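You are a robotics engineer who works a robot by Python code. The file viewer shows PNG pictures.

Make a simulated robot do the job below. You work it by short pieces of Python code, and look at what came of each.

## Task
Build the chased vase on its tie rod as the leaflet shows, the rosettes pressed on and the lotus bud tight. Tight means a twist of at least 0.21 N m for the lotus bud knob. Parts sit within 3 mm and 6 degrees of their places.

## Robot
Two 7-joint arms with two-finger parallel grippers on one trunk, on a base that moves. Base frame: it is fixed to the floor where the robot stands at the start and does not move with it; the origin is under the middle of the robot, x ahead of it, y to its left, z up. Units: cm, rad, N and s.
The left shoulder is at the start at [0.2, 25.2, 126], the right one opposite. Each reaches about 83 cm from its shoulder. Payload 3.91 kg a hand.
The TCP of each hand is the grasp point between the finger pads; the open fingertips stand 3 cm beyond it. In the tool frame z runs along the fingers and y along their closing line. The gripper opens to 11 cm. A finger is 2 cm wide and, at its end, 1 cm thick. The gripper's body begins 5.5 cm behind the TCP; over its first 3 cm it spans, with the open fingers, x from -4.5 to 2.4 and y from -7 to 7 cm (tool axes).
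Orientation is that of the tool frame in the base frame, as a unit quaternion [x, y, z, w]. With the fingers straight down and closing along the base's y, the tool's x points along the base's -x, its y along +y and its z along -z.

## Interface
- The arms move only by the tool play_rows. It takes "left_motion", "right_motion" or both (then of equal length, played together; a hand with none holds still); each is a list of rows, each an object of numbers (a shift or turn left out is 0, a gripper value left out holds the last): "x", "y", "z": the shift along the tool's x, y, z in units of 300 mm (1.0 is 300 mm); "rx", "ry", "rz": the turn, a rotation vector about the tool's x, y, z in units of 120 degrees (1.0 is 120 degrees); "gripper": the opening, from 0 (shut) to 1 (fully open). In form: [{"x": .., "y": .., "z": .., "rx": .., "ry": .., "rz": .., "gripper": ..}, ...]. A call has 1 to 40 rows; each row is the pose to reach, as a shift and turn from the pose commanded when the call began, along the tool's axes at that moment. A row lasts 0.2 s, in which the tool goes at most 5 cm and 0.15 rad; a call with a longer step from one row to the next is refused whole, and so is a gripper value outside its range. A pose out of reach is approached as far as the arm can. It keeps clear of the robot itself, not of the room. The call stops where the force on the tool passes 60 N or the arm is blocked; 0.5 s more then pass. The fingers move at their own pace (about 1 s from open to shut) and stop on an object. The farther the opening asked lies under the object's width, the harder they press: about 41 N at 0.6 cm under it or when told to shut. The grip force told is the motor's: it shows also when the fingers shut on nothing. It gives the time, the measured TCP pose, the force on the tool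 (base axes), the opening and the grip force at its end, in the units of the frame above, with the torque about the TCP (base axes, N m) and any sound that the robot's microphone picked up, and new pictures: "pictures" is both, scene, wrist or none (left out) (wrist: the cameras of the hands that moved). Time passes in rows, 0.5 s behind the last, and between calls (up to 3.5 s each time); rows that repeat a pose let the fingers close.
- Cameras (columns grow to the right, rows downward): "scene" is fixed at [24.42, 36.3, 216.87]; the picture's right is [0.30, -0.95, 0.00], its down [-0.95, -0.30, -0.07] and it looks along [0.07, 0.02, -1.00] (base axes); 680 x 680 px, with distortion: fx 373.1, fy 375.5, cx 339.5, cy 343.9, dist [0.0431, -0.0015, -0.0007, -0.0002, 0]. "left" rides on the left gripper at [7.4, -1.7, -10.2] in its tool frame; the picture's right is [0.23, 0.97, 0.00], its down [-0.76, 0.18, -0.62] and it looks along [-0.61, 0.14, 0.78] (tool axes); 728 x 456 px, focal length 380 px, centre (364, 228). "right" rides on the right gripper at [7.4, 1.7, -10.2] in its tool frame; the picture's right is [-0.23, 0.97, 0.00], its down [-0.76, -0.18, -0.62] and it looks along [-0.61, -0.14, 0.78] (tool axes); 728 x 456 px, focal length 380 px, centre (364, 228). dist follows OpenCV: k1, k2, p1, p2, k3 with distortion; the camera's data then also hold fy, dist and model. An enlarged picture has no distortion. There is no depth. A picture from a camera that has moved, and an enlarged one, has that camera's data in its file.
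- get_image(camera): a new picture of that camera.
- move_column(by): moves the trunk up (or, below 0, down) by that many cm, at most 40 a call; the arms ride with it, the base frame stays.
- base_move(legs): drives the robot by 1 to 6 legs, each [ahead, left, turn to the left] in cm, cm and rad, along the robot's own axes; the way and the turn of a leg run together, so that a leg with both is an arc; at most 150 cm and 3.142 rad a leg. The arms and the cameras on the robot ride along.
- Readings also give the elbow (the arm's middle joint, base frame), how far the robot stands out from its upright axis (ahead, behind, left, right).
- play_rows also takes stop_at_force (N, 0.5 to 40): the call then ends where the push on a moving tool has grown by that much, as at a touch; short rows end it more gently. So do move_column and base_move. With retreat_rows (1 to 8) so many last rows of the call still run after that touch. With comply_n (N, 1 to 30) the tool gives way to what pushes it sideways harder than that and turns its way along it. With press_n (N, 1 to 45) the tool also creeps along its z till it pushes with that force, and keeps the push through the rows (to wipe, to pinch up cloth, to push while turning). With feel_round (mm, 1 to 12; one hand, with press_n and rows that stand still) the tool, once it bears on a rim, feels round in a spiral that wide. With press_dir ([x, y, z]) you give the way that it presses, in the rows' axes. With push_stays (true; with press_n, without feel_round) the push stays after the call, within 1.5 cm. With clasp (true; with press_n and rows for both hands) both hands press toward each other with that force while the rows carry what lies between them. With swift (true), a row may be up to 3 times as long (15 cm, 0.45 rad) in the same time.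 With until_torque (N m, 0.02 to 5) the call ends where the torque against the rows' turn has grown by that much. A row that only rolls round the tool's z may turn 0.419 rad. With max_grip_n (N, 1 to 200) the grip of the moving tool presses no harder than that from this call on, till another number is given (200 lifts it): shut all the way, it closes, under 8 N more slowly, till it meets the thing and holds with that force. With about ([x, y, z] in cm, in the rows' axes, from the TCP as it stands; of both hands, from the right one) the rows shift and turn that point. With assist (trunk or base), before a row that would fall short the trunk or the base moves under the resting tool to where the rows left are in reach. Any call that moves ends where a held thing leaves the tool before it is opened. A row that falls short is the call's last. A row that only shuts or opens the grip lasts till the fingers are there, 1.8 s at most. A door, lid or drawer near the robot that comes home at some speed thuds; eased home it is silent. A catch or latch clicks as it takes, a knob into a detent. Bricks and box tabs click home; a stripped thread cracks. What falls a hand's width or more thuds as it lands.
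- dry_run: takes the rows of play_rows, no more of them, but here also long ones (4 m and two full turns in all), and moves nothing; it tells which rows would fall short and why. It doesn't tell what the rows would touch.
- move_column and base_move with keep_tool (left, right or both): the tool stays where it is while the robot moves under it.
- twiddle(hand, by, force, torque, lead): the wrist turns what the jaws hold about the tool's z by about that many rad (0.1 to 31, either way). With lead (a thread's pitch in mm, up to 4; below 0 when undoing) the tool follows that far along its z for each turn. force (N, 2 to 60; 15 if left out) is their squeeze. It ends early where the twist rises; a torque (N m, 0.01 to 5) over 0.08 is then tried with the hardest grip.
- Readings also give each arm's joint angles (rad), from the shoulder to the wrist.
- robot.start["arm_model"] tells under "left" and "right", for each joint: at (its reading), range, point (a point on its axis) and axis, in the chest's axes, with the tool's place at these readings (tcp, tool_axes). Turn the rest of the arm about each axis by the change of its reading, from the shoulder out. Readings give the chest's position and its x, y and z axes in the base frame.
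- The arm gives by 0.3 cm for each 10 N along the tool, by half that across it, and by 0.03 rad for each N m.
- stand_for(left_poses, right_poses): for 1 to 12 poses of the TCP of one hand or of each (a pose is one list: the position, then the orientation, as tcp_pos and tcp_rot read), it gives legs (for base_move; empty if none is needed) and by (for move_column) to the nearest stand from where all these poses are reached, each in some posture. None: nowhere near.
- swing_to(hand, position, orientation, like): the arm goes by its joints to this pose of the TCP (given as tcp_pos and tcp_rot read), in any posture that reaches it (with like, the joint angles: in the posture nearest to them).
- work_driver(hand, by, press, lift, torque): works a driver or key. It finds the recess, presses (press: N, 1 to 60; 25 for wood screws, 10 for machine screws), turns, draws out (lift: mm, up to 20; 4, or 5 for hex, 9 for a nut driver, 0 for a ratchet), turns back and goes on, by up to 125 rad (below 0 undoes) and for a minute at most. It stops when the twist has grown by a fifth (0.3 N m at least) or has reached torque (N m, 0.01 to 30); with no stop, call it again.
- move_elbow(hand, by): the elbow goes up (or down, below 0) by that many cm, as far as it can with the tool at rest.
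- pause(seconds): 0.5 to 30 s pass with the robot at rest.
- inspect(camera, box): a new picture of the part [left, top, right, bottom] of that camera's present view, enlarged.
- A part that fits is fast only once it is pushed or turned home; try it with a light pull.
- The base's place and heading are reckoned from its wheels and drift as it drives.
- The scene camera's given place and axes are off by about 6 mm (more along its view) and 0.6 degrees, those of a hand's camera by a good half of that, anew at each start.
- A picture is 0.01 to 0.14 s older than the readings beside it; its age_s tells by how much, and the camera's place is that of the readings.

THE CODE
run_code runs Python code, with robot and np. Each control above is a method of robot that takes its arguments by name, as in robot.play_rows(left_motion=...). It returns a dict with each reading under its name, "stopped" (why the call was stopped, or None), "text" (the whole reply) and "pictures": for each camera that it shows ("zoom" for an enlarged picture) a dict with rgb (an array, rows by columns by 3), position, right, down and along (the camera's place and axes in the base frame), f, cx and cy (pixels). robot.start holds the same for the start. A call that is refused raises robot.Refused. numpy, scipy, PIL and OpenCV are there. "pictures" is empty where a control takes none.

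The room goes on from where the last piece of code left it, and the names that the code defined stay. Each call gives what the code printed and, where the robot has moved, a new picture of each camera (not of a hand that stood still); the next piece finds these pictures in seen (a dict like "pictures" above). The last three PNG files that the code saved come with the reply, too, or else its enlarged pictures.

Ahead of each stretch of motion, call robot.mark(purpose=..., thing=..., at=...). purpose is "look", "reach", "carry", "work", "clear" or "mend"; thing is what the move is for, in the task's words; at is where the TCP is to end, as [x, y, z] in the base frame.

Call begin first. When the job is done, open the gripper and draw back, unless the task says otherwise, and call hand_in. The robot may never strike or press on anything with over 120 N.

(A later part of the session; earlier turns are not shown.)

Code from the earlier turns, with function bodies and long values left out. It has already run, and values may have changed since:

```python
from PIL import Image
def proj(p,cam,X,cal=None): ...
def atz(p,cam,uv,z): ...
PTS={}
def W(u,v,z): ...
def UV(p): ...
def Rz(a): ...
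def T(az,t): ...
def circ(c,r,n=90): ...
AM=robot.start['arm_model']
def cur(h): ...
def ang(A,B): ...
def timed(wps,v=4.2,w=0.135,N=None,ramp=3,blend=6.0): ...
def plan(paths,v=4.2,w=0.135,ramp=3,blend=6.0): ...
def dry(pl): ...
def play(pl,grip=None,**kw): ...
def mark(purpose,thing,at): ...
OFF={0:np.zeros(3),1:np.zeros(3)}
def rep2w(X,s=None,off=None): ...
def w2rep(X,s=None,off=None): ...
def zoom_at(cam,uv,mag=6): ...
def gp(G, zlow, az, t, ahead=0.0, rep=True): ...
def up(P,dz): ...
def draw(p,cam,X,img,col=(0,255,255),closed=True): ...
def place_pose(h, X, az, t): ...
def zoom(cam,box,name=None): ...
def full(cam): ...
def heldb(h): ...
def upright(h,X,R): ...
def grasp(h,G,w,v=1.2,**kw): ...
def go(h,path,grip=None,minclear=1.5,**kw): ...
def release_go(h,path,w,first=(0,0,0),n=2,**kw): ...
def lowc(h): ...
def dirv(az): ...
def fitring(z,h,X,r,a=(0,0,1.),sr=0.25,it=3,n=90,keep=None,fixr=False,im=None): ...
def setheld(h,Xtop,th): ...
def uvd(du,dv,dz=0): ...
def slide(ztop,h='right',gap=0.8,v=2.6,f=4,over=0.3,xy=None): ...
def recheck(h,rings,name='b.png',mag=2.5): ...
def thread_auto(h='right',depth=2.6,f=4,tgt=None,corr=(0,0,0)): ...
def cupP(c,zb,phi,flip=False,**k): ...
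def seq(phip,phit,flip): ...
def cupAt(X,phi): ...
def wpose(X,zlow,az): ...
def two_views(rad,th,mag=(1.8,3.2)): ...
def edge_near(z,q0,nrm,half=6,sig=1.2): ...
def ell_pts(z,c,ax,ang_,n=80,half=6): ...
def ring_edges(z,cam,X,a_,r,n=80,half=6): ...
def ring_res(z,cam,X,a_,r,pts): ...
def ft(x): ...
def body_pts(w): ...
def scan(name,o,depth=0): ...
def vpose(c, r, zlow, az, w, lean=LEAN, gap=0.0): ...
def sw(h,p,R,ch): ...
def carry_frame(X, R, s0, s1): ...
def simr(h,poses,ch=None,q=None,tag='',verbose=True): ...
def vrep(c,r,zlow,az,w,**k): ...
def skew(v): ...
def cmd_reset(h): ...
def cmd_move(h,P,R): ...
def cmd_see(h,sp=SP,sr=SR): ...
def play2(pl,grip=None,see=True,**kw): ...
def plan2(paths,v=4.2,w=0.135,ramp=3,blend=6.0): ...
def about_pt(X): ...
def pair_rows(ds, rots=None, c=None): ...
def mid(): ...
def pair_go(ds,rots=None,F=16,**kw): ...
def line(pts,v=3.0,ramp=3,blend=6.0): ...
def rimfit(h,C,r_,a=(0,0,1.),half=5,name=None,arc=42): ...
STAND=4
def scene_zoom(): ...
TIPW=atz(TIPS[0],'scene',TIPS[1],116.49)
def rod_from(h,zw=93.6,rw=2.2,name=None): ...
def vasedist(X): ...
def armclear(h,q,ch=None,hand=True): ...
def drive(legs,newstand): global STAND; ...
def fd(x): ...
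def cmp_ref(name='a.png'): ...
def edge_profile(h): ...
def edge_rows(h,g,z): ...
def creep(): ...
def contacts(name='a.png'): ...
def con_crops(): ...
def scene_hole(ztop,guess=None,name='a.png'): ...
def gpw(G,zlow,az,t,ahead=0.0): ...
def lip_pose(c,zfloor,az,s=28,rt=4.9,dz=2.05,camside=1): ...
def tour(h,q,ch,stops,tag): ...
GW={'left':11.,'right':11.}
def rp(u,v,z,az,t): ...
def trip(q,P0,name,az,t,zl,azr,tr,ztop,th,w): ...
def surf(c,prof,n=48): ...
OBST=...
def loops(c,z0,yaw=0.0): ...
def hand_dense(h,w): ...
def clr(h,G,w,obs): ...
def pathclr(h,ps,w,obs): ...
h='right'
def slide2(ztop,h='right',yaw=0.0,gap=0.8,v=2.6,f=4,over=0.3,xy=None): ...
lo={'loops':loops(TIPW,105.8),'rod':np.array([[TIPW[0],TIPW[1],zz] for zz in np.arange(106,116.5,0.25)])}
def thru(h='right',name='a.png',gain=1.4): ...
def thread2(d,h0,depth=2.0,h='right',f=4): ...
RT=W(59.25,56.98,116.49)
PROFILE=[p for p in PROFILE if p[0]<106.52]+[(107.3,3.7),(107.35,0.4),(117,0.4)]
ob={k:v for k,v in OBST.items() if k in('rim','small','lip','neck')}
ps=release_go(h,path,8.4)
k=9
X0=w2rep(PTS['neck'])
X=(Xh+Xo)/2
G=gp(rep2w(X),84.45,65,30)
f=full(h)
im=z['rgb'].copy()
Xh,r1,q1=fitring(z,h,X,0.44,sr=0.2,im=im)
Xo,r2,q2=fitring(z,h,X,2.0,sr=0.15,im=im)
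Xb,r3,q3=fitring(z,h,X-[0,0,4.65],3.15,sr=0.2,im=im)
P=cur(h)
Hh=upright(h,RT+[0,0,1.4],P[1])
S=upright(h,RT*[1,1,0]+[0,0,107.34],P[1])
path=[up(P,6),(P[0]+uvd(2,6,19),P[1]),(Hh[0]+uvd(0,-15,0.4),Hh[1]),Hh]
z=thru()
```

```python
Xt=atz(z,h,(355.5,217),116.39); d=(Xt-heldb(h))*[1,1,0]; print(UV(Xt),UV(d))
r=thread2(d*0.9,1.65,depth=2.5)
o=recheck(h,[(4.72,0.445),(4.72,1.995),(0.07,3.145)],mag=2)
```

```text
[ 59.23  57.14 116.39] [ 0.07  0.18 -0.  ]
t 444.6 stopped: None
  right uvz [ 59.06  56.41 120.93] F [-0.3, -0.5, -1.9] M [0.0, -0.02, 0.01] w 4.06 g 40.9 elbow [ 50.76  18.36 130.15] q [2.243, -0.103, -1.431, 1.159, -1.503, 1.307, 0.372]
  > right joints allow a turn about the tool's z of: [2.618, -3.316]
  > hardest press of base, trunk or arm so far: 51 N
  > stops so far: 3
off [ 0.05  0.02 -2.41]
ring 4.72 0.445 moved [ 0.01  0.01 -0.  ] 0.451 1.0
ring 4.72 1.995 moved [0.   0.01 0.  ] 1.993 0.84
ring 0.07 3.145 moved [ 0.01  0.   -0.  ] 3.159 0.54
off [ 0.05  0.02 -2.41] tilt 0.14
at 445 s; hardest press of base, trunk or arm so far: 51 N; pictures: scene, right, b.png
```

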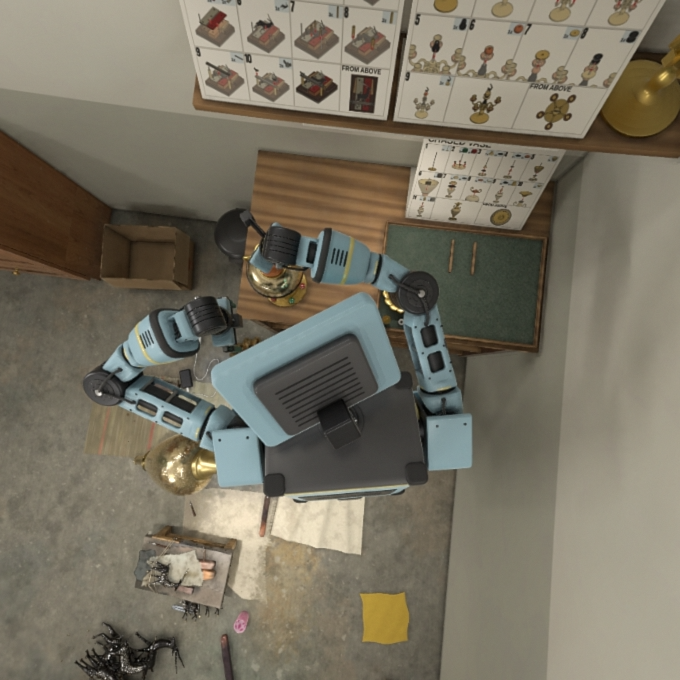

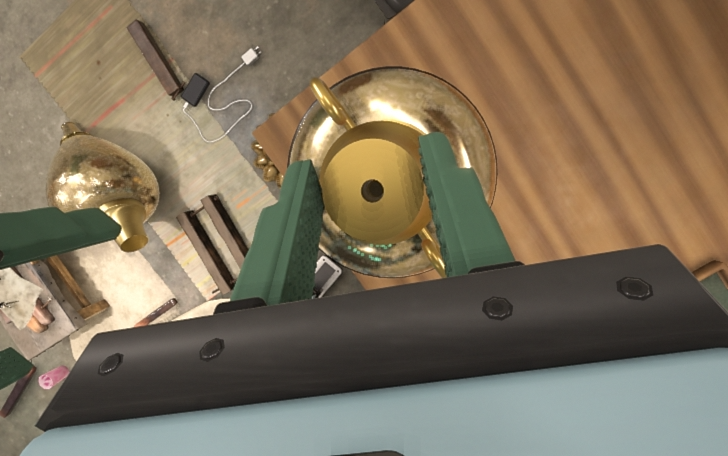

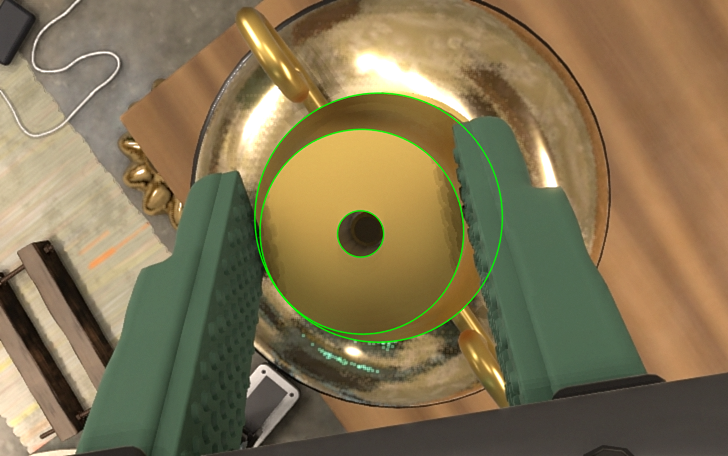

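```python
RT=W(59.25,57.0,116.49)
r=slide2(107.34,h,v=2.0,xy=RT)
o=recheck(h,[(4.72,1.995),(0.07,3.145)],mag=1.6)
ob={k:v for k,v in OBST.items() if k in('rim','spacer','lip','bud')}
P=cur(h); back=[(P[0]-P[1][:,2]*8,P[1]),(P[0]+uvd(-1,-17,5),P[1])]
for az in(-45,-30,15,25,35,45,55,125,140):
  for t in(22,30):
    G=gp(PTS['small'],80.97,az,t); c=clr(h,gpw(PTS['small'],80.97,az,t),6.1,ob); print(az,t,c)
    ps=timed([P]+back+[(G[0]+uvd(4,5,18),G[1]),up(G,7),G]); simr(h,ps,tag=f'   n={len(ps)}')
```

```text
right err 0.0 clear 1.4 end 1.4 margin 0.3 q [ 2.16 -0.07 -1.5   1.26 -1.58  1.22  0.44] elbow [ 52.14  17.48 127.25] min v 17.5 min z 127.3
every row is in reach
t 446.1 stopped: None
  right uvz [ 59.03  56.45 115.07] F [0.8, -1.0, -1.6] M [-0.01, -0.01, 0.01] w 4.06 g 40.8 elbow [ 52.21  17.42 127.15] q [2.157, -0.075, -1.497, 1.262, -1.578, 1.222, 0.438]
  > right joints allow a turn about the tool's z of: [2.618, -3.316]
  > hardest press of base, trunk or arm so far: 51 N
  > stops so far: 3
[ 59.28  57.04 108.22]
t 447.4 stopped: stopped in row 4 (right hand): the force on the tool changed by as much as was asked; the commanded pose now lies on the row's line, as far along as the tool got
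  right uvz [ 58.92  56.41 114.62] F [-0.2, -0.2, 0.6] M [0.03, -0.07, -0.02] w 4.06 g 40.6 elbow [ 52.18  17.33 127.05] q [2.15, -0.068, -1.504, 1.274, -1.587, 1.213, 0.443]
  > right joints allow a turn about the tool's z of: [2.443, -3.316]
  > hardest press of base, trunk or arm so far: 51 N
  > stops so far: 3
  > stopped in row 4 (right hand): the force on the tool changed by as much as was asked; the commanded pose now lies on the row's line, as far along as the tool got
[ 59.18  57.02 107.77]
ring 4.72 1.995 moved [0.   0.01 0.  ] 1.996 0.76
ring 0.07 3.145 moved [-0.  0. -0.] 3.162 0.68
off [-0.07  0.02 -8.72] tilt 0.16
-45 22 {'spacer': 2.17, 'bud': 3.97, 'lip': 0.14, 'rim': 0.1}
   n=27 right R err 0.01 clear 1.7 margin 0.1 q [ 1.83  0.9  -2.16  2.32 -2.31  1.47  2.59] elbow [ 48.98 -13.82 115.68] min v -14.7
-45 30 {'spacer': 1.82, 'bud': 2.83, 'lip': 0.1, 'rim': 0.11}
   n=27 right R err 0.01 clear 1.7 margin 0.07 q [ 1.81  0.8  -2.2   2.33 -2.39  1.61  2.71] elbow [ 50.66 -11.02 114.89] min v -11.1
-30 22 {'spacer': 1.3, 'bud': 3.69, 'lip': 0.31, 'rim': 0.84}
   n=25 right R err 0.01 clear 1.7 margin 0.04 q [ 1.78  0.97 -2.12  2.36 -2.44  1.43  2.32] elbow [ 47.34 -15.78 114.88] min v -16.8
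-30 30 {'spacer': 1.03, 'bud': 3.04, 'lip': 0.35, 'rim': 0.65}
   n=25 right R err 0.07 clear 1.7 margin 0.0 q [ 1.78  0.88 -2.21  2.39 -2.57  1.56  2.47] elbow [ 49.07 -13.4  114.41] min v -14.3
15 22 {'spacer': 0.06, 'bud': 4.75, 'lip': 2.35, 'rim': 1.66}
   n=20 right R err 0.55 clear 1.7 margin 0.0 q [ 1.54  1.23 -1.88  2.4  -2.58  1.14  1.38] elbow [ 40.36 -21.76 113.37] min v -22.6
15 30 {'spacer': 0.06, 'bud': 4.88, 'lip': 2.51, 'rim': 1.42}
   n=20 right R err 2.69 clear 1.7 margin 0.0 q [ 0.61  1.22 -0.97  2.45 -2.81  1.21  1.2 ] elbow [ 33.31 -23.27 106.67] min v -23.7
25 22 {'spacer': 0.1, 'bud': 4.78, 'lip': 2.88, 'rim': 1.08}
   n=20 right R err 0.5 clear 1.7 margin 0.01 q [ 1.53  1.27 -1.87  2.39 -2.55  1.04  1.16] elbow [ 39.33 -22.52 113.78] min v -23.4
25 30 {'spacer': 0.07, 'bud': 4.83, 'lip': 3.01, 'rim': 0.89}
   n=20 right R err 2.44 clear 1.7 margin 0.01 q [ 0.67  1.3  -1.03  2.43 -2.75  1.05  1.05] elbow [ 33.39 -24.15 108.99] min v -24.6
35 22 {'spacer': 0.05, 'bud': 4.87, 'lip': 3.21, 'rim': 0.58}
   n=20 right R err 0.01 clear 1.7 margin 0.02 q [ 1.6   1.3  -1.93  2.37 -2.49  0.94  0.95] elbow [ 38.88 -22.95 114.68] min v -23.9
35 30 {'spacer': 0.04, 'bud': 4.9, 'lip': 3.31, 'rim': 0.47}
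   n=20 right R err 1.18 clear 1.7 margin 0.0 q [ 1.09  1.38 -1.48  2.4  -2.69  0.87  0.96] elbow [ 35.02 -24.54 112.64] min v -25.3
45 22 {'spacer': 0.08, 'bud': 5.1, 'lip': 2.67, 'rim': 0.14}
   n=20 right R err 0.01 clear 1.7 margin 0.04 q [ 1.58  1.33 -1.9   2.35 -2.39  0.87  0.7 ] elbow [ 38.19 -23.39 114.88] min v -24.3
45 30 {'spacer': 0.2, 'bud': 5.16, 'lip': 2.81, 'rim': 0.06}
   n=20 right R err 0.09 clear 1.7 margin 0.0 q [ 1.5   1.4  -1.89  2.37 -2.6   0.72  0.78] elbow [ 35.89 -24.59 115.02] min v -25.5
55 22 {'spacer': 0.73, 'bud': 5.51, 'lip': 2.14, 'rim': 0.1}
   n=20 right R err 0.01 clear 1.7 margin 0.08 q [ 1.57  1.34 -1.87  2.32 -2.27  0.82  0.42] elbow [ 37.76 -23.64 115.  ] min v -24.5
55 30 {'spacer': 0.85, 'bud': 5.59, 'lip': 2.32, 'rim': 0.05}
   n=20 right R err 0.01 clear 1.7 margin 0.05 q [ 1.51  1.42 -1.88  2.32 -2.4   0.63  0.45] elbow [ 35.49 -24.82 115.39] min v -25.8
125 22 {'spacer': 1.58, 'bud': 5.92, 'lip': 0.25, 'rim': 0.07}
   n=21 right R err 0.01 clear 1.7 margin 0.34 q [ 1.48  1.23 -1.63  2.05 -1.55  1.07 -1.26] elbow [ 40.53 -21.6  113.19] min v -22.4
125 30 {'spacer': 1.7, 'bud': 6.0, 'lip': 0.26, 'rim': 0.11}
   n=21 right R err 0.01 clear 1.7 margin 0.34 q [ 1.4   1.24 -1.56  1.96 -1.36  1.07 -1.44] elbow [ 39.9  -21.9  112.66] min v -22.7
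140 22 {'spacer': 0.74, 'bud': 5.19, 'lip': 0.27, 'rim': 0.09}
   n=23 right R err 0.01 clear 1.7 margin 0.34 q [ 1.47  1.18 -1.59  2.01 -1.53  1.19 -1.5 ] elbow [ 41.76 -20.53 112.45] min v -21.3
140 30 {'spacer': 0.86, 'bud': 5.25, 'lip': 0.14, 'rim': 0.15}
   n=23 right R err 0.01 clear 1.7 margin 0.34 q [ 1.4   1.17 -1.52  1.9  -1.36  1.23 -1.65] elbow [ 41.58 -20.43 111.62] min v -21.3
at 447 s; hardest press of base, trunk or arm so far: 51 N; pictures: scene, right, b.png
```

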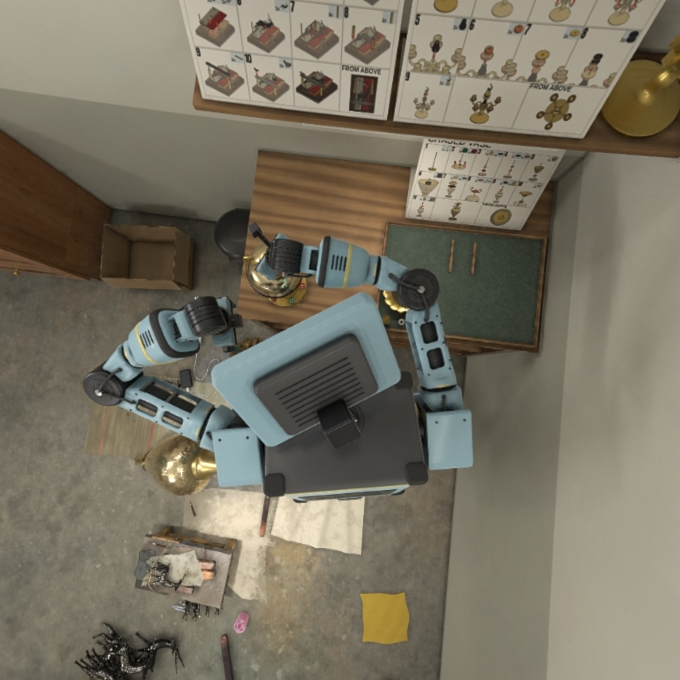

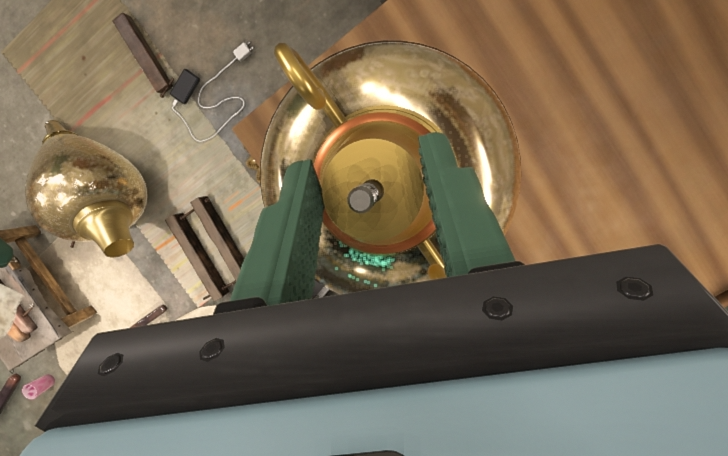

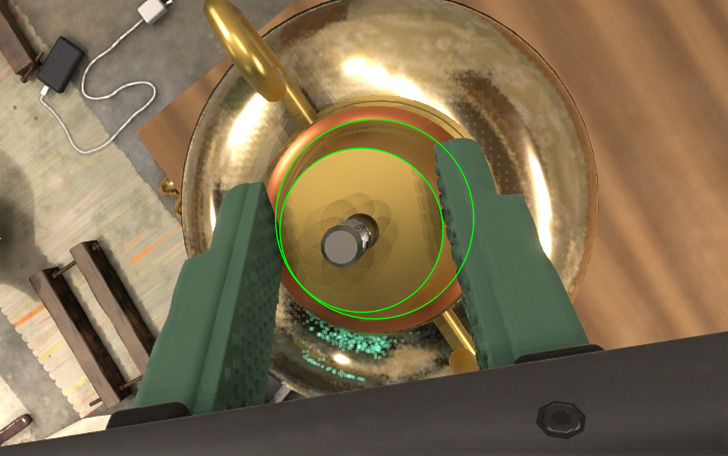

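```python
fs=full('scene'); zl=zoom_at('scene',proj(fs,'scene',W(55,12,82)),8); im=zl['rgb'].copy()
draw(zl,'scene',circ(PTS['lip']*[1,1,0]+[0,0,83.95],6.8),im,(255,0,0)); Image.fromarray(im).save('a.png')
res=[]
for az in list(range(-40,6,5))+list(range(140,186,5)):
  for t in(0,8,15,22):
    c=clr(h,gpw(PTS['small'],80.97,az,t),5.8,ob); res.append((min(c.values()),az,t,c))
for m,az,t,c in sorted(res,key=lambda a:-a[0])[:14]:
    G=gp(PTS['small'],80.97,az,t); print(az,t,c)
    ps=timed([P]+back+[(G[0]+uvd(4,5,18),G[1]),up(G,7),G]); simr(h,ps,tag=f'   n={len(ps)}')
print(AM['right']['range'])
```

```text
-15 22 {'spacer': 0.46, 'bud': 4.44, 'lip': 0.69, 'rim': 1.69}
   n=23 right R err 0.01 clear 1.7 margin 0.0 q [ 1.72  1.06 -2.07  2.39 -2.54  1.36  2.03] elbow [ 45.2  -17.95 114.17] min v -18.9
-20 22 {'spacer': 0.74, 'bud': 4.15, 'lip': 0.42, 'rim': 1.4}
   n=24 right R err 0.01 clear 1.7 margin 0.02 q [ 1.74  1.03 -2.09  2.38 -2.51  1.39  2.13] elbow [ 45.93 -17.24 114.35] min v -18.2
-5 0 {'spacer': 0.42, 'bud': 4.87, 'lip': 0.42, 'rim': 2.82}
   n=23 right R err 0.01 clear 1.7 margin 0.25 q [ 1.75  1.1  -1.94  2.18 -1.96  1.2   1.45] elbow [ 44.62 -18.72 115.25] min v -19.6
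-25 22 {'spacer': 1.01, 'bud': 3.87, 'lip': 0.41, 'rim': 1.14}
   n=25 right R err 0.01 clear 1.7 margin 0.03 q [ 1.76  1.   -2.11  2.37 -2.48  1.42  2.23] elbow [ 46.65 -16.51 114.59] min v -17.5
-10 8 {'spacer': 0.51, 'bud': 4.79, 'lip': 0.38, 'rim': 2.36}
   n=23 right R err 0.01 clear 1.7 margin 0.15 q [ 1.74  1.11 -1.98  2.28 -2.17  1.22  1.69] elbow [ 44.28 -19.02 115.08] min v -19.9
-10 15 {'spacer': 0.36, 'bud': 4.64, 'lip': 0.65, 'rim': 2.18}
   n=23 right R err 0.01 clear 1.7 margin 0.07 q [ 1.72  1.11 -2.01  2.34 -2.37  1.26  1.81] elbow [ 44.25 -18.97 114.67] min v -19.9
-15 15 {'spacer': 0.62, 'bud': 4.66, 'lip': 0.35, 'rim': 1.87}
   n=23 right R err 0.01 clear 1.7 margin 0.07 q [ 1.73  1.09 -2.02  2.34 -2.36  1.29  1.91] elbow [ 44.67 -18.58 114.7 ] min v -19.5
-25 8 {'spacer': 1.41, 'bud': 5.0, 'lip': 0.34, 'rim': 1.42}
   n=25 right R err 0.01 clear 1.7 margin 0.16 q [ 1.75  1.09 -1.99  2.27 -2.16  1.25  1.96] elbow [ 44.81 -18.53 115.18] min v -19.4
-20 15 {'spacer': 0.91, 'bud': 4.5, 'lip': 0.32, 'rim': 1.58}
   n=24 right R err 0.01 clear 1.7 margin 0.08 q [ 1.74  1.07 -2.02  2.34 -2.34  1.31  2.  ] elbow [ 45.08 -18.19 114.73] min v -19.1
-30 8 {'spacer': 1.74, 'bud': 5.14, 'lip': 0.31, 'rim': 1.13}
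   n=25 right R err 0.01 clear 1.7 margin 0.16 q [ 1.76  1.08 -1.99  2.27 -2.15  1.26  2.05] elbow [ 44.99 -18.37 115.21] min v -19.3
-25 0 {'spacer': 1.61, 'bud': 5.67, 'lip': 0.3, 'rim': 1.55}
   n=25 right R err 0.01 clear 1.7 margin 0.25 q [ 1.76  1.11 -1.95  2.19 -1.96  1.19  1.8 ] elbow [ 44.4  -18.96 115.39] min v -19.8
-35 8 {'spacer': 2.08, 'bud': 5.35, 'lip': 0.29, 'rim': 0.85}
   n=26 right R err 0.01 clear 1.7 margin 0.17 q [ 1.76  1.08 -1.99  2.26 -2.14  1.27  2.13] elbow [ 45.15 -18.22 115.24] min v -19.1
-5 8 {'spacer': 0.29, 'bud': 4.74, 'lip': 0.71, 'rim': 2.68}
   n=22 right R err 0.01 clear 1.7 margin 0.15 q [ 1.74  1.12 -1.97  2.28 -2.18  1.21  1.6 ] elbow [ 44.09 -19.18 115.06] min v -20.1
-25 15 {'spacer': 1.23, 'bud': 4.38, 'lip': 0.28, 'rim': 1.3}
   n=25 right R err 0.01 clear 1.7 margin 0.09 q [ 1.75  1.06 -2.03  2.33 -2.32  1.33  2.09] elbow [ 45.5  -17.79 114.83] min v -18.7
[[-1.15192, 2.96706], [-0.40143, 2.56563], [-2.56563, 2.56563], [0.03491, 2.51327], [-2.86234, 2.86234], [-2.00713, 2.00713], [-3.00197, 3.00197]]
at 447 s; hardest press of base, trunk or arm so far: 51 N; pictures: a.png
```

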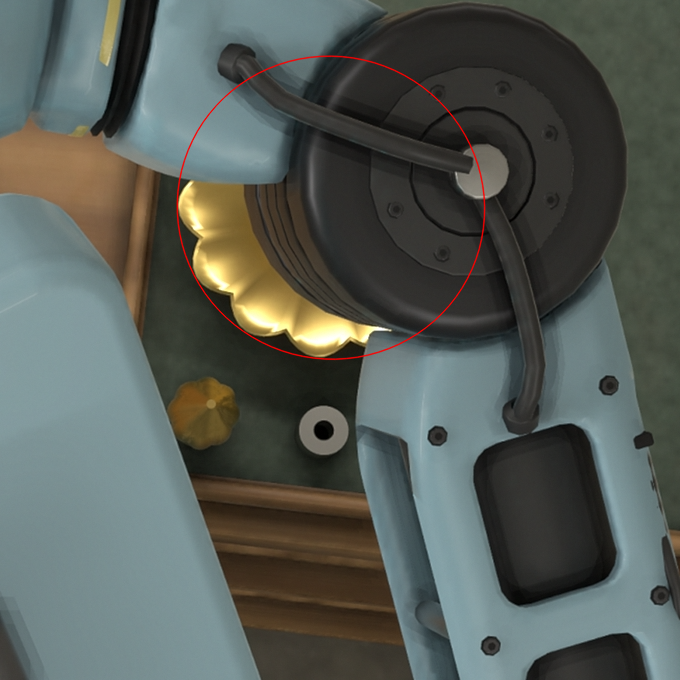

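```python
def sdist(X,c,prof):
    pr=np.array(prof,float); rr=np.linalg.norm(X[:,:2]-np.array(c)[:2],axis=1); t=np.linspace(0,1,30)[:,None,None]; pp=(pr[:-1]*(1-t)+pr[1:]*t).reshape(-1,2)
    d=np.sqrt((rr[:,None]-pp[:,1])**2+(X[:,2:3]-pp[:,0])**2).min(1); return d
def finger_pts(w):
    P=[]
    for sy in(-1,1):
        for z in np.arange(3,-5.6,-0.1):
            th=np.interp(-z,[-3,-1,1,3,5.5],[.85,1.0,1.6,1.8,1.8])
            for x in np.linspace(-1,1,9):
                for y in(0,th): P.append((x,sy*(w/2+y),z))
    return np.array(P)
FP=finger_pts(5.8)
def tight(G):
    X=G[0]+FP@G[1].T; r=lambda n:np.linalg.norm(X[:,:2]-PTS[n][:2],axis=1)
    m=abs(X[:,2]-83.9)<0.2; lip=(r('lip')[m]-6.8).min(); m=X[:,2]<82.35; sp=(r('spacer')[m]-1.13).min(); m=X[:,2]<81.9; rim_=(np.array([UV(x)[0] for x in X[m]])-48.3).min()
    return round(lip,2),round(sp,2),round(rim_,2)
res=[]
for az in range(-30,6,3):
  for t in(4,10,16,22,28):
    for ah in(0,0.3,0.6):
      if ah*np.tan(np.radians(t))>0.12: continue
      c=tight(gpw(PTS['small'],80.95,az,t,ah)); res.append((min(c),az,t,ah,c))
for m,az,t,ah,c in sorted(res,key=lambda a:-a[0])[:12]:
    G=gp(PTS['small'],80.95,az,t,ah); print(az,t,ah,c)
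    ps=timed([P]+back+[(G[0]+uvd(8,0,16),G[1]),(G[0]-G[1][:,2]*4.5,G[1]),G]); simr(h,ps,tag=f'   n={len(ps)}')
    if az>-20 and t>10: dry({h:ps})
```

```text
-21 28 0 (np.float64(0.54), np.float64(0.67), np.float64(1.35))
   n=24 right R err 0.54 clear 1.7 margin 0.01 q [ 1.59  1.02 -1.99  2.41 -2.66  1.53  2.17] elbow [ 45.45 -17.01 111.72] min v -18.2
-18 28 0 (np.float64(0.68), np.float64(0.49), np.float64(1.53))
   n=24 right R err 0.64 clear 1.7 margin 0.0 q [ 1.52  1.05 -1.92  2.42 -2.69  1.52  2.09] elbow [ 44.44 -17.79 111.04] min v -18.7
right hand would fall short: row 21 (row 21: joint 4 at its end (1 is at the shoulder); short by 3.9 cm and 0.0 rad; another posture of the arm reaches the last pose; with assist the robot looks for a place from which the rows are in reach)
-18 16 0.3 (np.float64(0.48), np.float64(0.51), np.float64(1.45))
   n=24 right R err 0.01 clear 1.7 margin 0.07 q [ 1.7   1.08 -1.99  2.35 -2.38  1.33  1.98] elbow [ 44.77 -18.38 114.16] min v -19.4
every row is in reach
-18 22 0 (np.float64(0.46), np.float64(0.62), np.float64(1.62))
   n=24 right R err 0.01 clear 1.7 margin 0.02 q [ 1.68  1.06 -2.03  2.39 -2.53  1.4   2.07] elbow [ 45.18 -17.83 113.58] min v -19.1
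every row is in reach
-15 22 0 (np.float64(0.6), np.float64(0.45), np.float64(1.8))
   n=23 right R err 0.01 clear 1.7 margin 0.02 q [ 1.67  1.07 -2.02  2.39 -2.54  1.38  2.01] elbow [ 44.81 -18.2  113.58] min v -19.5
every row is in reach
-12 16 0 (np.float64(0.51), np.float64(0.45), np.float64(2.12))
   n=23 right R err 0.01 clear 1.7 margin 0.07 q [ 1.69  1.1  -1.98  2.35 -2.39  1.29  1.86] elbow [ 44.2  -18.91 114.2 ] min v -20.0
every row is in reach
-24 28 0 (np.float64(0.42), np.float64(0.85), np.float64(1.17))
   n=24 right R err 0.59 clear 1.7 margin 0.02 q [ 1.6   1.   -1.99  2.4  -2.63  1.56  2.23] elbow [ 45.94 -16.5  111.77] min v -17.7
-9 10 0 (np.float64(0.41), np.float64(0.41), np.float64(2.4))
   n=22 right R err 0.01 clear 1.7 margin 0.14 q [ 1.71  1.12 -1.96  2.3  -2.23  1.24  1.7 ] elbow [ 44.02 -19.17 114.67] min v -20.1
-18 10 0.6 (np.float64(0.47), np.float64(0.37), np.float64(1.26))
   n=24 right R err 0.01 clear 1.7 margin 0.13 q [ 1.72  1.1  -1.97  2.31 -2.23  1.27  1.88] elbow [ 44.49 -18.73 114.62] min v -19.6
-15 10 0.3 (np.float64(0.37), np.float64(0.47), np.float64(1.73))
   n=23 right R err 0.01 clear 1.7 margin 0.14 q [ 1.71  1.11 -1.96  2.3  -2.23  1.26  1.82] elbow [ 44.32 -18.9  114.65] min v -19.8
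-15 16 0 (np.float64(0.37), np.float64(0.61), np.float64(1.93))
   n=23 right R err 0.01 clear 1.7 margin 0.08 q [ 1.7   1.09 -1.99  2.35 -2.39  1.31  1.91] elbow [ 44.47 -18.67 114.21] min v -19.7
every row is in reach
-21 16 0.3 (np.float64(0.35), np.float64(0.68), np.float64(1.27))
   n=24 right R err 0.01 clear 1.7 margin 0.08 q [ 1.7   1.07 -2.    2.35 -2.37  1.34  2.03] elbow [ 45.04 -18.11 114.17] min v -19.1
at 447 s; hardest press of base, trunk or arm so far: 51 N; pictures: scene
```

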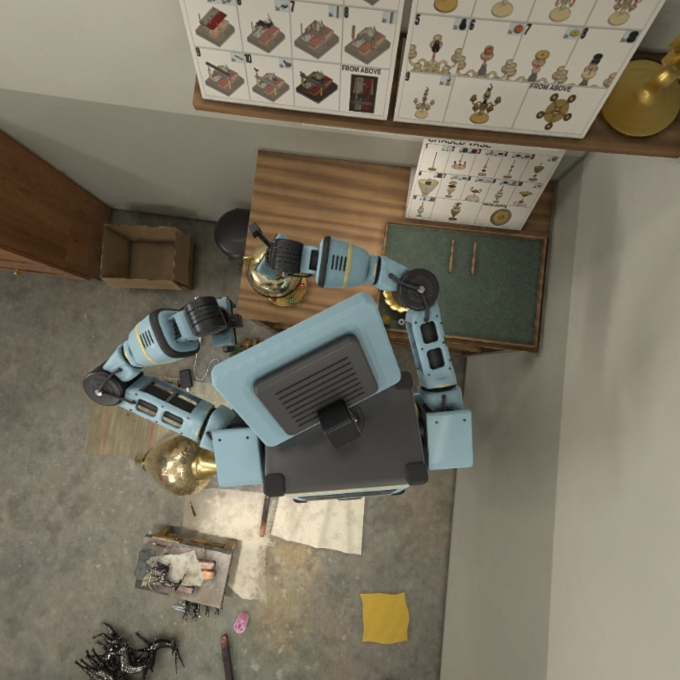

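```python
PROFILE=[p for p in PROFILE if p[0]<107.33]+[(107.4,3.15),(112.1,2.0),(112.15,0.4),(117,0.4)]
G=gp(PTS['small'],80.95,-16,21)
Hv=(G[0]-G[1][:,2]*3.6,G[1])
path=back+[(G[0]+uvd(8,0,16),Rz(-OFF[STAND][2])@T(-10,18)),(Hv[0]+uvd(1,-0.3,3),G[1]),Hv]
GW[h]=5.8
ps=release_go(h,path,5.8); simr(h,ps)
ob={k:v for k,v in OBST.items() if k in('rim','spacer','lip','bud','small')}
print(len(ps),pathclr(h,ps[:10],5.8,lo),pathclr(h,ps[-8:],5.8,ob))
mark('clear','neck',path[1][0])
r=play({h:ps},{h:5.8},pictures='wrist')
X0=w2rep(PTS['small']); f=full(h); z=zoom_at(h,proj(f,h,X0),2); im=np.clip(z['rgb']*1.5,0,255).astype(np.uint8)
Xh,r1,q1=fitring(z,h,X0,0.44,sr=0.25,im=im); Xo,r2,q2=fitring(z,h,X0-[0,0,0.3],2.57,sr=0.2,im=im)
print(UV(X0),UV(Xh),r1,q1,UV(Xo),r2,q2); Image.fromarray(im).save('a.png')
```

```text
right err 0.01 clear 0.7 end 32.1 margin 0.02 q [ 1.72  1.1  -1.97  2.48 -2.44  1.46  2.02] elbow [ 44.51 -18.72 114.64] min v -20.0 min z 114.6
every row is in reach
 right R err 0.01 clear 0.7 margin 0.02 q [ 1.73  1.1  -1.98  2.48 -2.44  1.45  2.02] elbow [ 44.57 -18.68 114.75] min v -19.9
24 {'loops': 3.56, 'rod': 2.88} {'small': 2.67, 'spacer': 2.01, 'bud': 5.11, 'lip': 1.51, 'rim': 2.62}
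t 452.9 stopped: None
  right uvz [50.    8.92 87.34] F [0.0, -0.9, -0.1] M [0.02, -0.03, -0.05] w 5.77 g 0.0 elbow [ 44.37 -18.78 114.64] q [1.703, 1.101, -1.958, 2.485, -2.449, 1.459, 2.019]
  > right joints allow a turn about the tool's z of: [1.047, -5.236]
  > hardest press of base, trunk or arm so far: 51 N
  > stops so far: 3
[51.63  8.51 81.71] [51.59  8.42 81.71] 0.4111880915776509 0.7111111111111111 [51.58  8.45 81.41] 2.5266226274157093 0.9444444444444444
at 453 s; hardest press of base, trunk or arm so far: 51 N; pictures: scene, right, a.png
```

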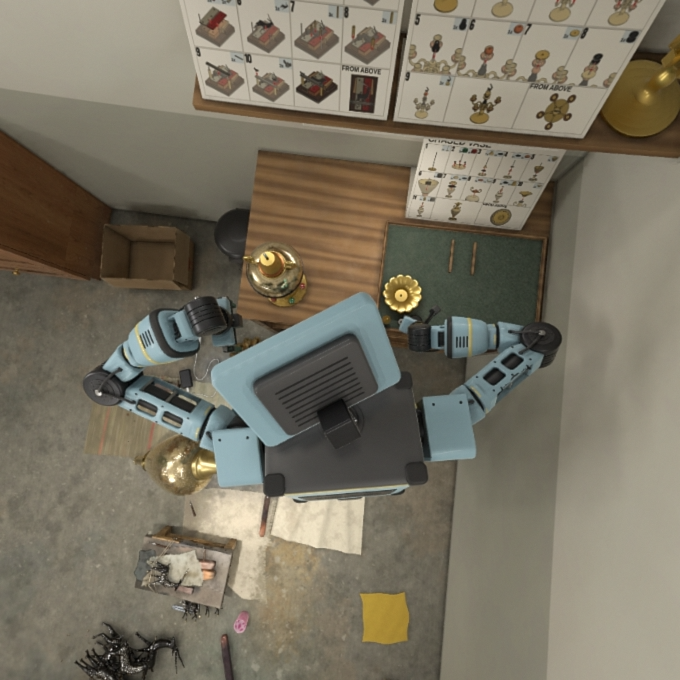

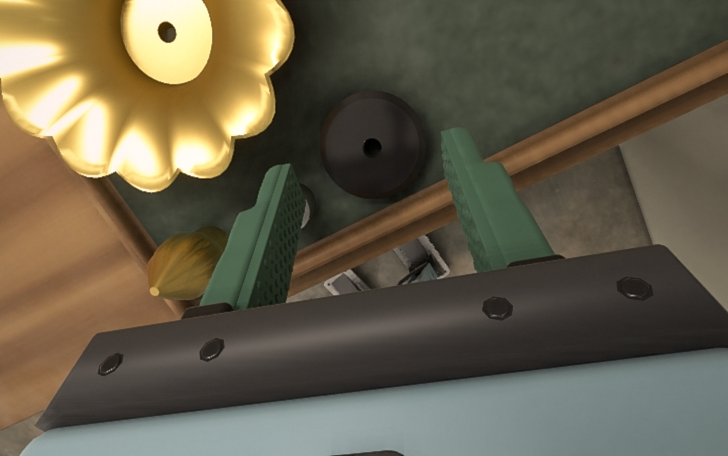

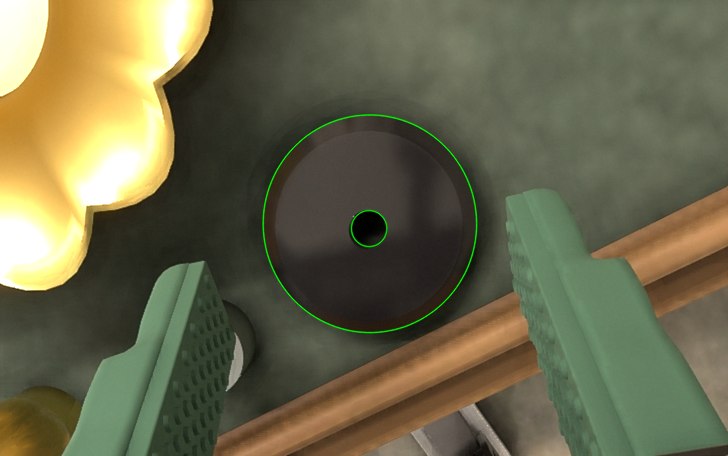

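```python
print(UV(cur(h)[0]-Hv[0]),np.degrees(ang(cur(h)[1],Hv[1])))
zs=scene_zoom(); im=zs['rgb'].copy()
for zt in(112.06,112.5):
    X_,r_,q_=fitring(zs,'scene',TIPW*[1,1,0]+[0,0,zt],2.0,sr=0.2,im=im if zt<112.1 else None); print(zt,UV(X_-TIPW),r_,q_)
X_,r_,q_=fitring(zs,'scene',TIPW,0.3,sr=0.08,im=im); print('tip',UV(X_-TIPW),r_,q_)
X_,r_,q_=fitring(zs,'scene',TIPW*[1,1,0]+[0,0,107.1],3.715,sr=0.12,im=im); print('copper',UV(X_-TIPW),r_,q_)
Image.fromarray(im[260:520,240:500]).resize((910,910),Image.BICUBIC).save('b.png')
f=full(h); zb=zoom_at(h,(190,262),5); Image.fromarray(np.clip(zb['rgb']*1.5,0,255).astype(np.uint8)).save('c.png'); VB=[zb]
zl=zoom(h,[0,0,330,207]); VL=[zl,f]; Image.fromarray(zl['rgb']).save('a.png')
```

```text
[-0.24  0.05 -0.13] 0.393915337731061
112.06 [ 0.08  0.09 -4.43] 2.0089787603105393 0.8333333333333334
112.5 [-0.05 -0.01 -3.99] 2.000569718796691 0.8444444444444444
tip [0.04 0.06 0.  ] 0.3656807313733428 0.5777777777777777
copper [-0.02  0.02 -9.39] 3.703785223645033 0.4444444444444444
at 453 s; hardest press of base, trunk or arm so far: 51 N; pictures: b.png, c.png, a.png
```

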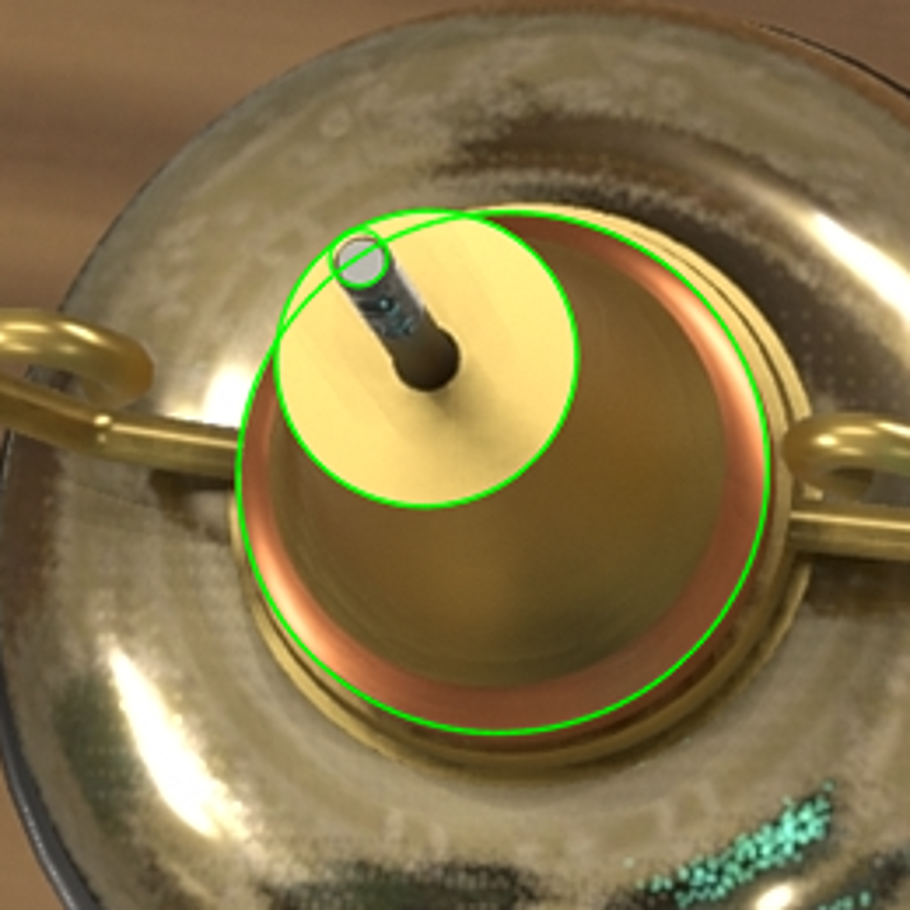

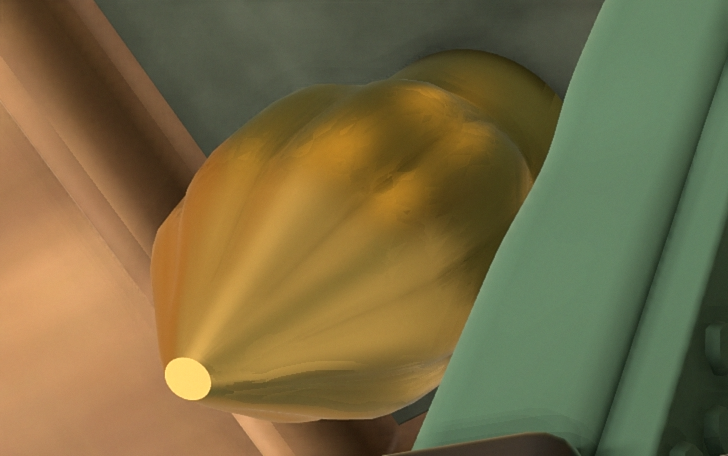

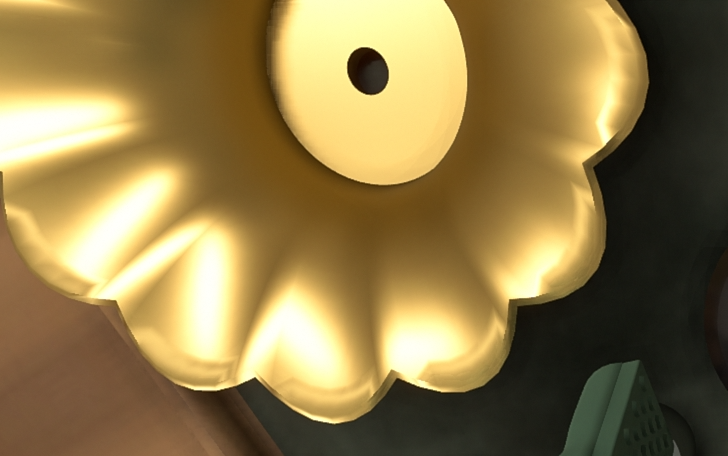

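```python
X=np.r_[(Xh*0.3+Xo*0.7)[:2],81.71]; G=gp(rep2w(X),80.95,-16,21)
mark('reach','small black disc',G[0])
r=grasp(h,G,5.75,v=1.0,pictures='wrist'); print(lowc(h))
f=full(h); z=zoom_at(h,proj(f,h,X),2.2); im=np.clip(z['rgb']*1.5,0,255).astype(np.uint8)
Xh,r1,q1=fitring(z,h,X,0.44,sr=0.15,im=im); Xo,r2,q2=fitring(z,h,X-[0,0,0.3],2.53,sr=0.15,im=im); Xc,r3,q3=fitring(z,h,X,2.17,sr=0.12,im=im)
print(UV(X),UV(Xh),r1,q1,UV(Xo),r2,q2,UV(Xc),r3,q3); Image.fromarray(im).save('a.png')
```

```text
t 455.2 stopped: None
  right uvz [51.66  8.51 84.01] F [-0.1, -0.6, -0.3] M [0.0, -0.01, 0.0] w 4.93 g 41.1 elbow [ 44.26 -18.29 113.25] q [1.637, 1.084, -1.972, 2.379, -2.513, 1.375, 1.986]
  > right joints allow a turn about the tool's z of: [1.222, -5.236]
  > hardest press of base, trunk or arm so far: 51 N
  > stops so far: 3
  off [ 0.21  0.03 -0.1 ] 0.34
80.85030701114096
[51.58  8.44 81.71] [51.8   8.5  81.71] 0.4478239017357072 0.8111111111111111 [51.5   8.44 81.41] 2.4931559631964015 0.4222222222222222 [51.59  8.49 81.71] 2.232257907967581 0.4222222222222222
at 455 s; hardest press of base, trunk or arm so far: 51 N; pictures: scene, right, a.png
```

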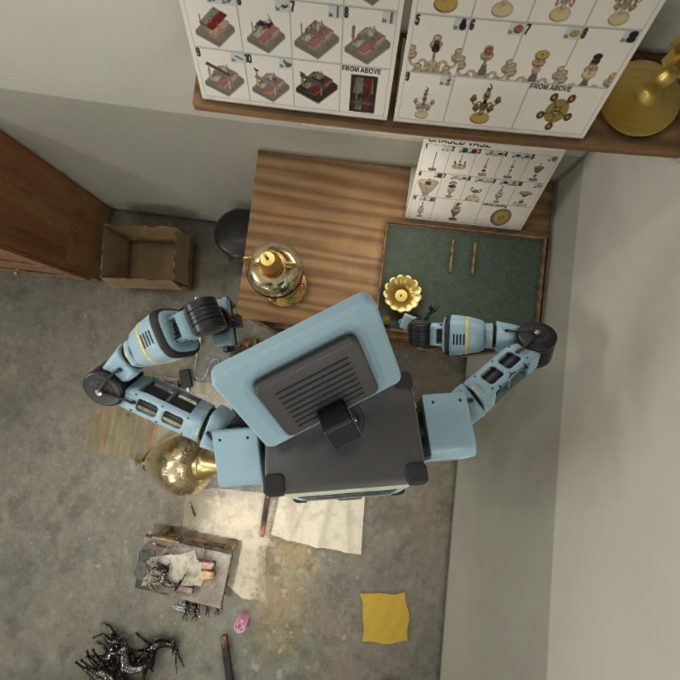

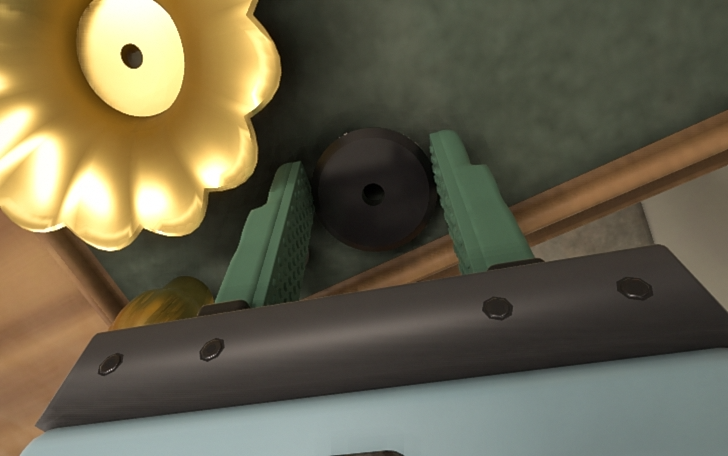

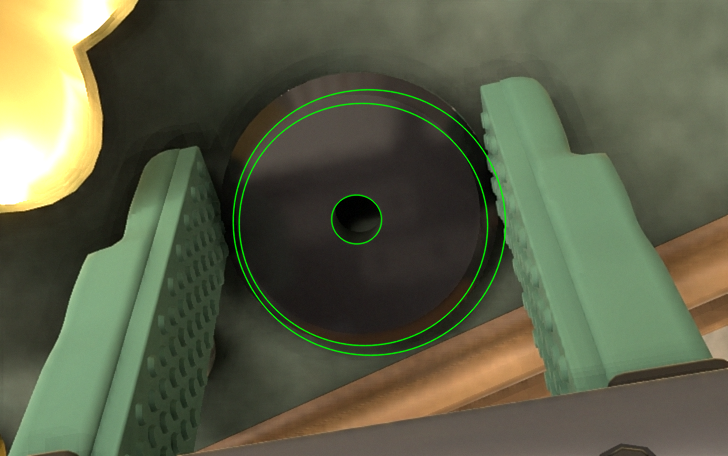

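```python
Xo,r2,q2=fitring(z,h,Xh-[0,0,0.3],2.55,sr=0.1); print(UV(Xo),r2,q2)
setheld(h,Xh,0.92); GW[h]=4.95
P=cur(h); Hh=place_pose(h,RT+[0,0,1.3],55,21); S=place_pose(h,RT*[1,1,0]+[0,0,112.1],55,21)
print(pathclr(h,[up(S,k) for k in range(0,6)],4.95,lo))
path=[(P[0]+uvd(0,-1.2,4),P[1]),(P[0]+uvd(6,1,17),Rz(np.radians(8))@P[1]),(Hh[0]+uvd(0,-15,0.4),Hh[1]),Hh]
pl=plan({h:path}); ob={k:v for k,v in OBST.items() if k in('rim','spacer','lip','bud')}
print(len(pl[h]),[pathclr(h,[p],4.95,ob) for p in pl[h][:4]]); simr(h,pl[h])
mark('carry','small black disc',S[0])
r=go(h,path)
o=recheck(h,[(0.92,0.445),(0.62,2.55)],mag=2)
z=thru(gain=1.8)
```

```text
[51.8   8.5  81.41] 2.535464649941452 0.8222222222222222
held [-1.01 -0.02  3.06] [ 0.35 -0.   -0.94]
{'loops': 3.24, 'rod': 2.39}
20 [{'spacer': 1.19, 'bud': 4.95, 'lip': 0.69, 'rim': 2.12}, {'spacer': 2.32, 'bud': 6.25, 'lip': 0.62, 'rim': 2.95}, {'spacer': 5.21, 'bud': 7.56, 'lip': 3.06, 'rim': 6.06}, {'spacer': 9.02, 'bud': 9.33, 'lip': 6.66, 'rim': 10.21}]
 right R err 0.0 clear 1.7 margin 0.05 q [ 2.29 -0.24 -1.45  0.92 -1.46  1.47  0.45] elbow [ 48.43  22.26 130.96] min v -20.3
 right err 0.0 clear 1.7 end 2.2 margin 0.05 q [ 2.28 -0.24 -1.44  0.92 -1.47  1.48  0.45] elbow [ 48.47  22.29 130.84] min v -20.3 min z 113.6
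right hand would fall short: row 20 (row 20: the arm would meet the robot's body; short by 0.8 cm and 0.0 rad; the last pose is in reach with the trunk moved by 5.0 cm; with assist the robot looks for a place from which the rows are in reach)
Traceback (most recent call last):
  File "code245", line 9, in <module>
    r=go(h,path)
  File "code64", line 11, in go
    assert 'every row' in d['text'],'not in reach'
           ^^^^^^^^^^^^^^^^^^^^^^^^
AssertionError: not in reach
at 455 s; hardest press of base, trunk or arm so far: 51 N; pictures: scene
```

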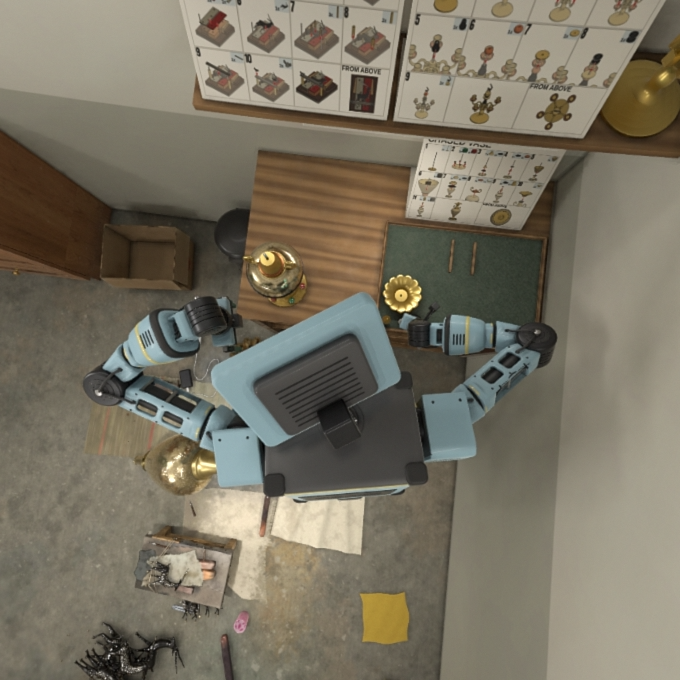

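```python
for az in(65,75,85):
    Hh=place_pose(h,RT+[0,0,1.3],az,21)
    path=[(P[0]+uvd(0,-1.2,4),P[1]),(P[0]+uvd(6,1,17),Rz(np.radians(8))@P[1]),(Hh[0]+uvd(0,-15,0.4),Hh[1]),Hh]
    pl=plan({h:path}); print(az,len(pl[h])); simr(h,pl[h]); dry({h:pl[h]+[(Hh[0]+uvd(0,0.8,0),Hh[1])]})
```

```text
65 21
 right R err 0.0 clear 1.9 margin 0.05 q [ 2.28 -0.23 -1.44  0.91 -1.41  1.46  0.25] elbow [ 48.75  21.96 130.67] min v -20.3
right hand would fall short: row 21, 22 (row 21: the arm would meet the robot's body; short by 0.4 cm and 0.0 rad; no clear posture reaches the last pose from here; it does with the base 10.0 cm ahead and 0.0 to the left; it does with the tool turned by [0.227, 0.122, 0.07] rad about the base axes; with assist the robot looks for a place from which the rows are in reach)
75 22
 right R err 0.0 clear 2.1 margin 0.05 q [ 2.26 -0.23 -1.43  0.88 -1.37  1.46  0.05] elbow [ 48.88  21.95 130.38] min v -20.3
right hand would fall short: row 22, 23 (row 22: the arm would meet the robot's body; short by 0.3 cm and 0.0 rad; no clear posture reaches the last pose from here; it does with the base 10.0 cm ahead and 0.0 to the left; it does with the tool turned by [0.192, 0.157, 0.07] rad about the base axes; with assist the robot looks for a place from which the rows are in reach)
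85 23
 right R err 0.01 clear 2.1 margin 0.05 q [ 2.26 -0.24 -1.42  0.82 -1.32  1.48 -0.17] elbow [ 48.79  22.27 130.1 ] min v -20.3
right hand would fall short: row 23, 24 (row 23: the arm would meet the robot's body; short by 0.5 cm and 0.0 rad; no clear posture reaches the last pose from here; it does with the base 10.0 cm ahead and 0.0 to the left; it does with the tool turned by [0.262, 0.035, 0.0] rad about the base axes; with assist the robot looks for a place from which the rows are in reach)
at 455 s; hardest press of base, trunk or arm so far: 51 N; pictures: scene
```

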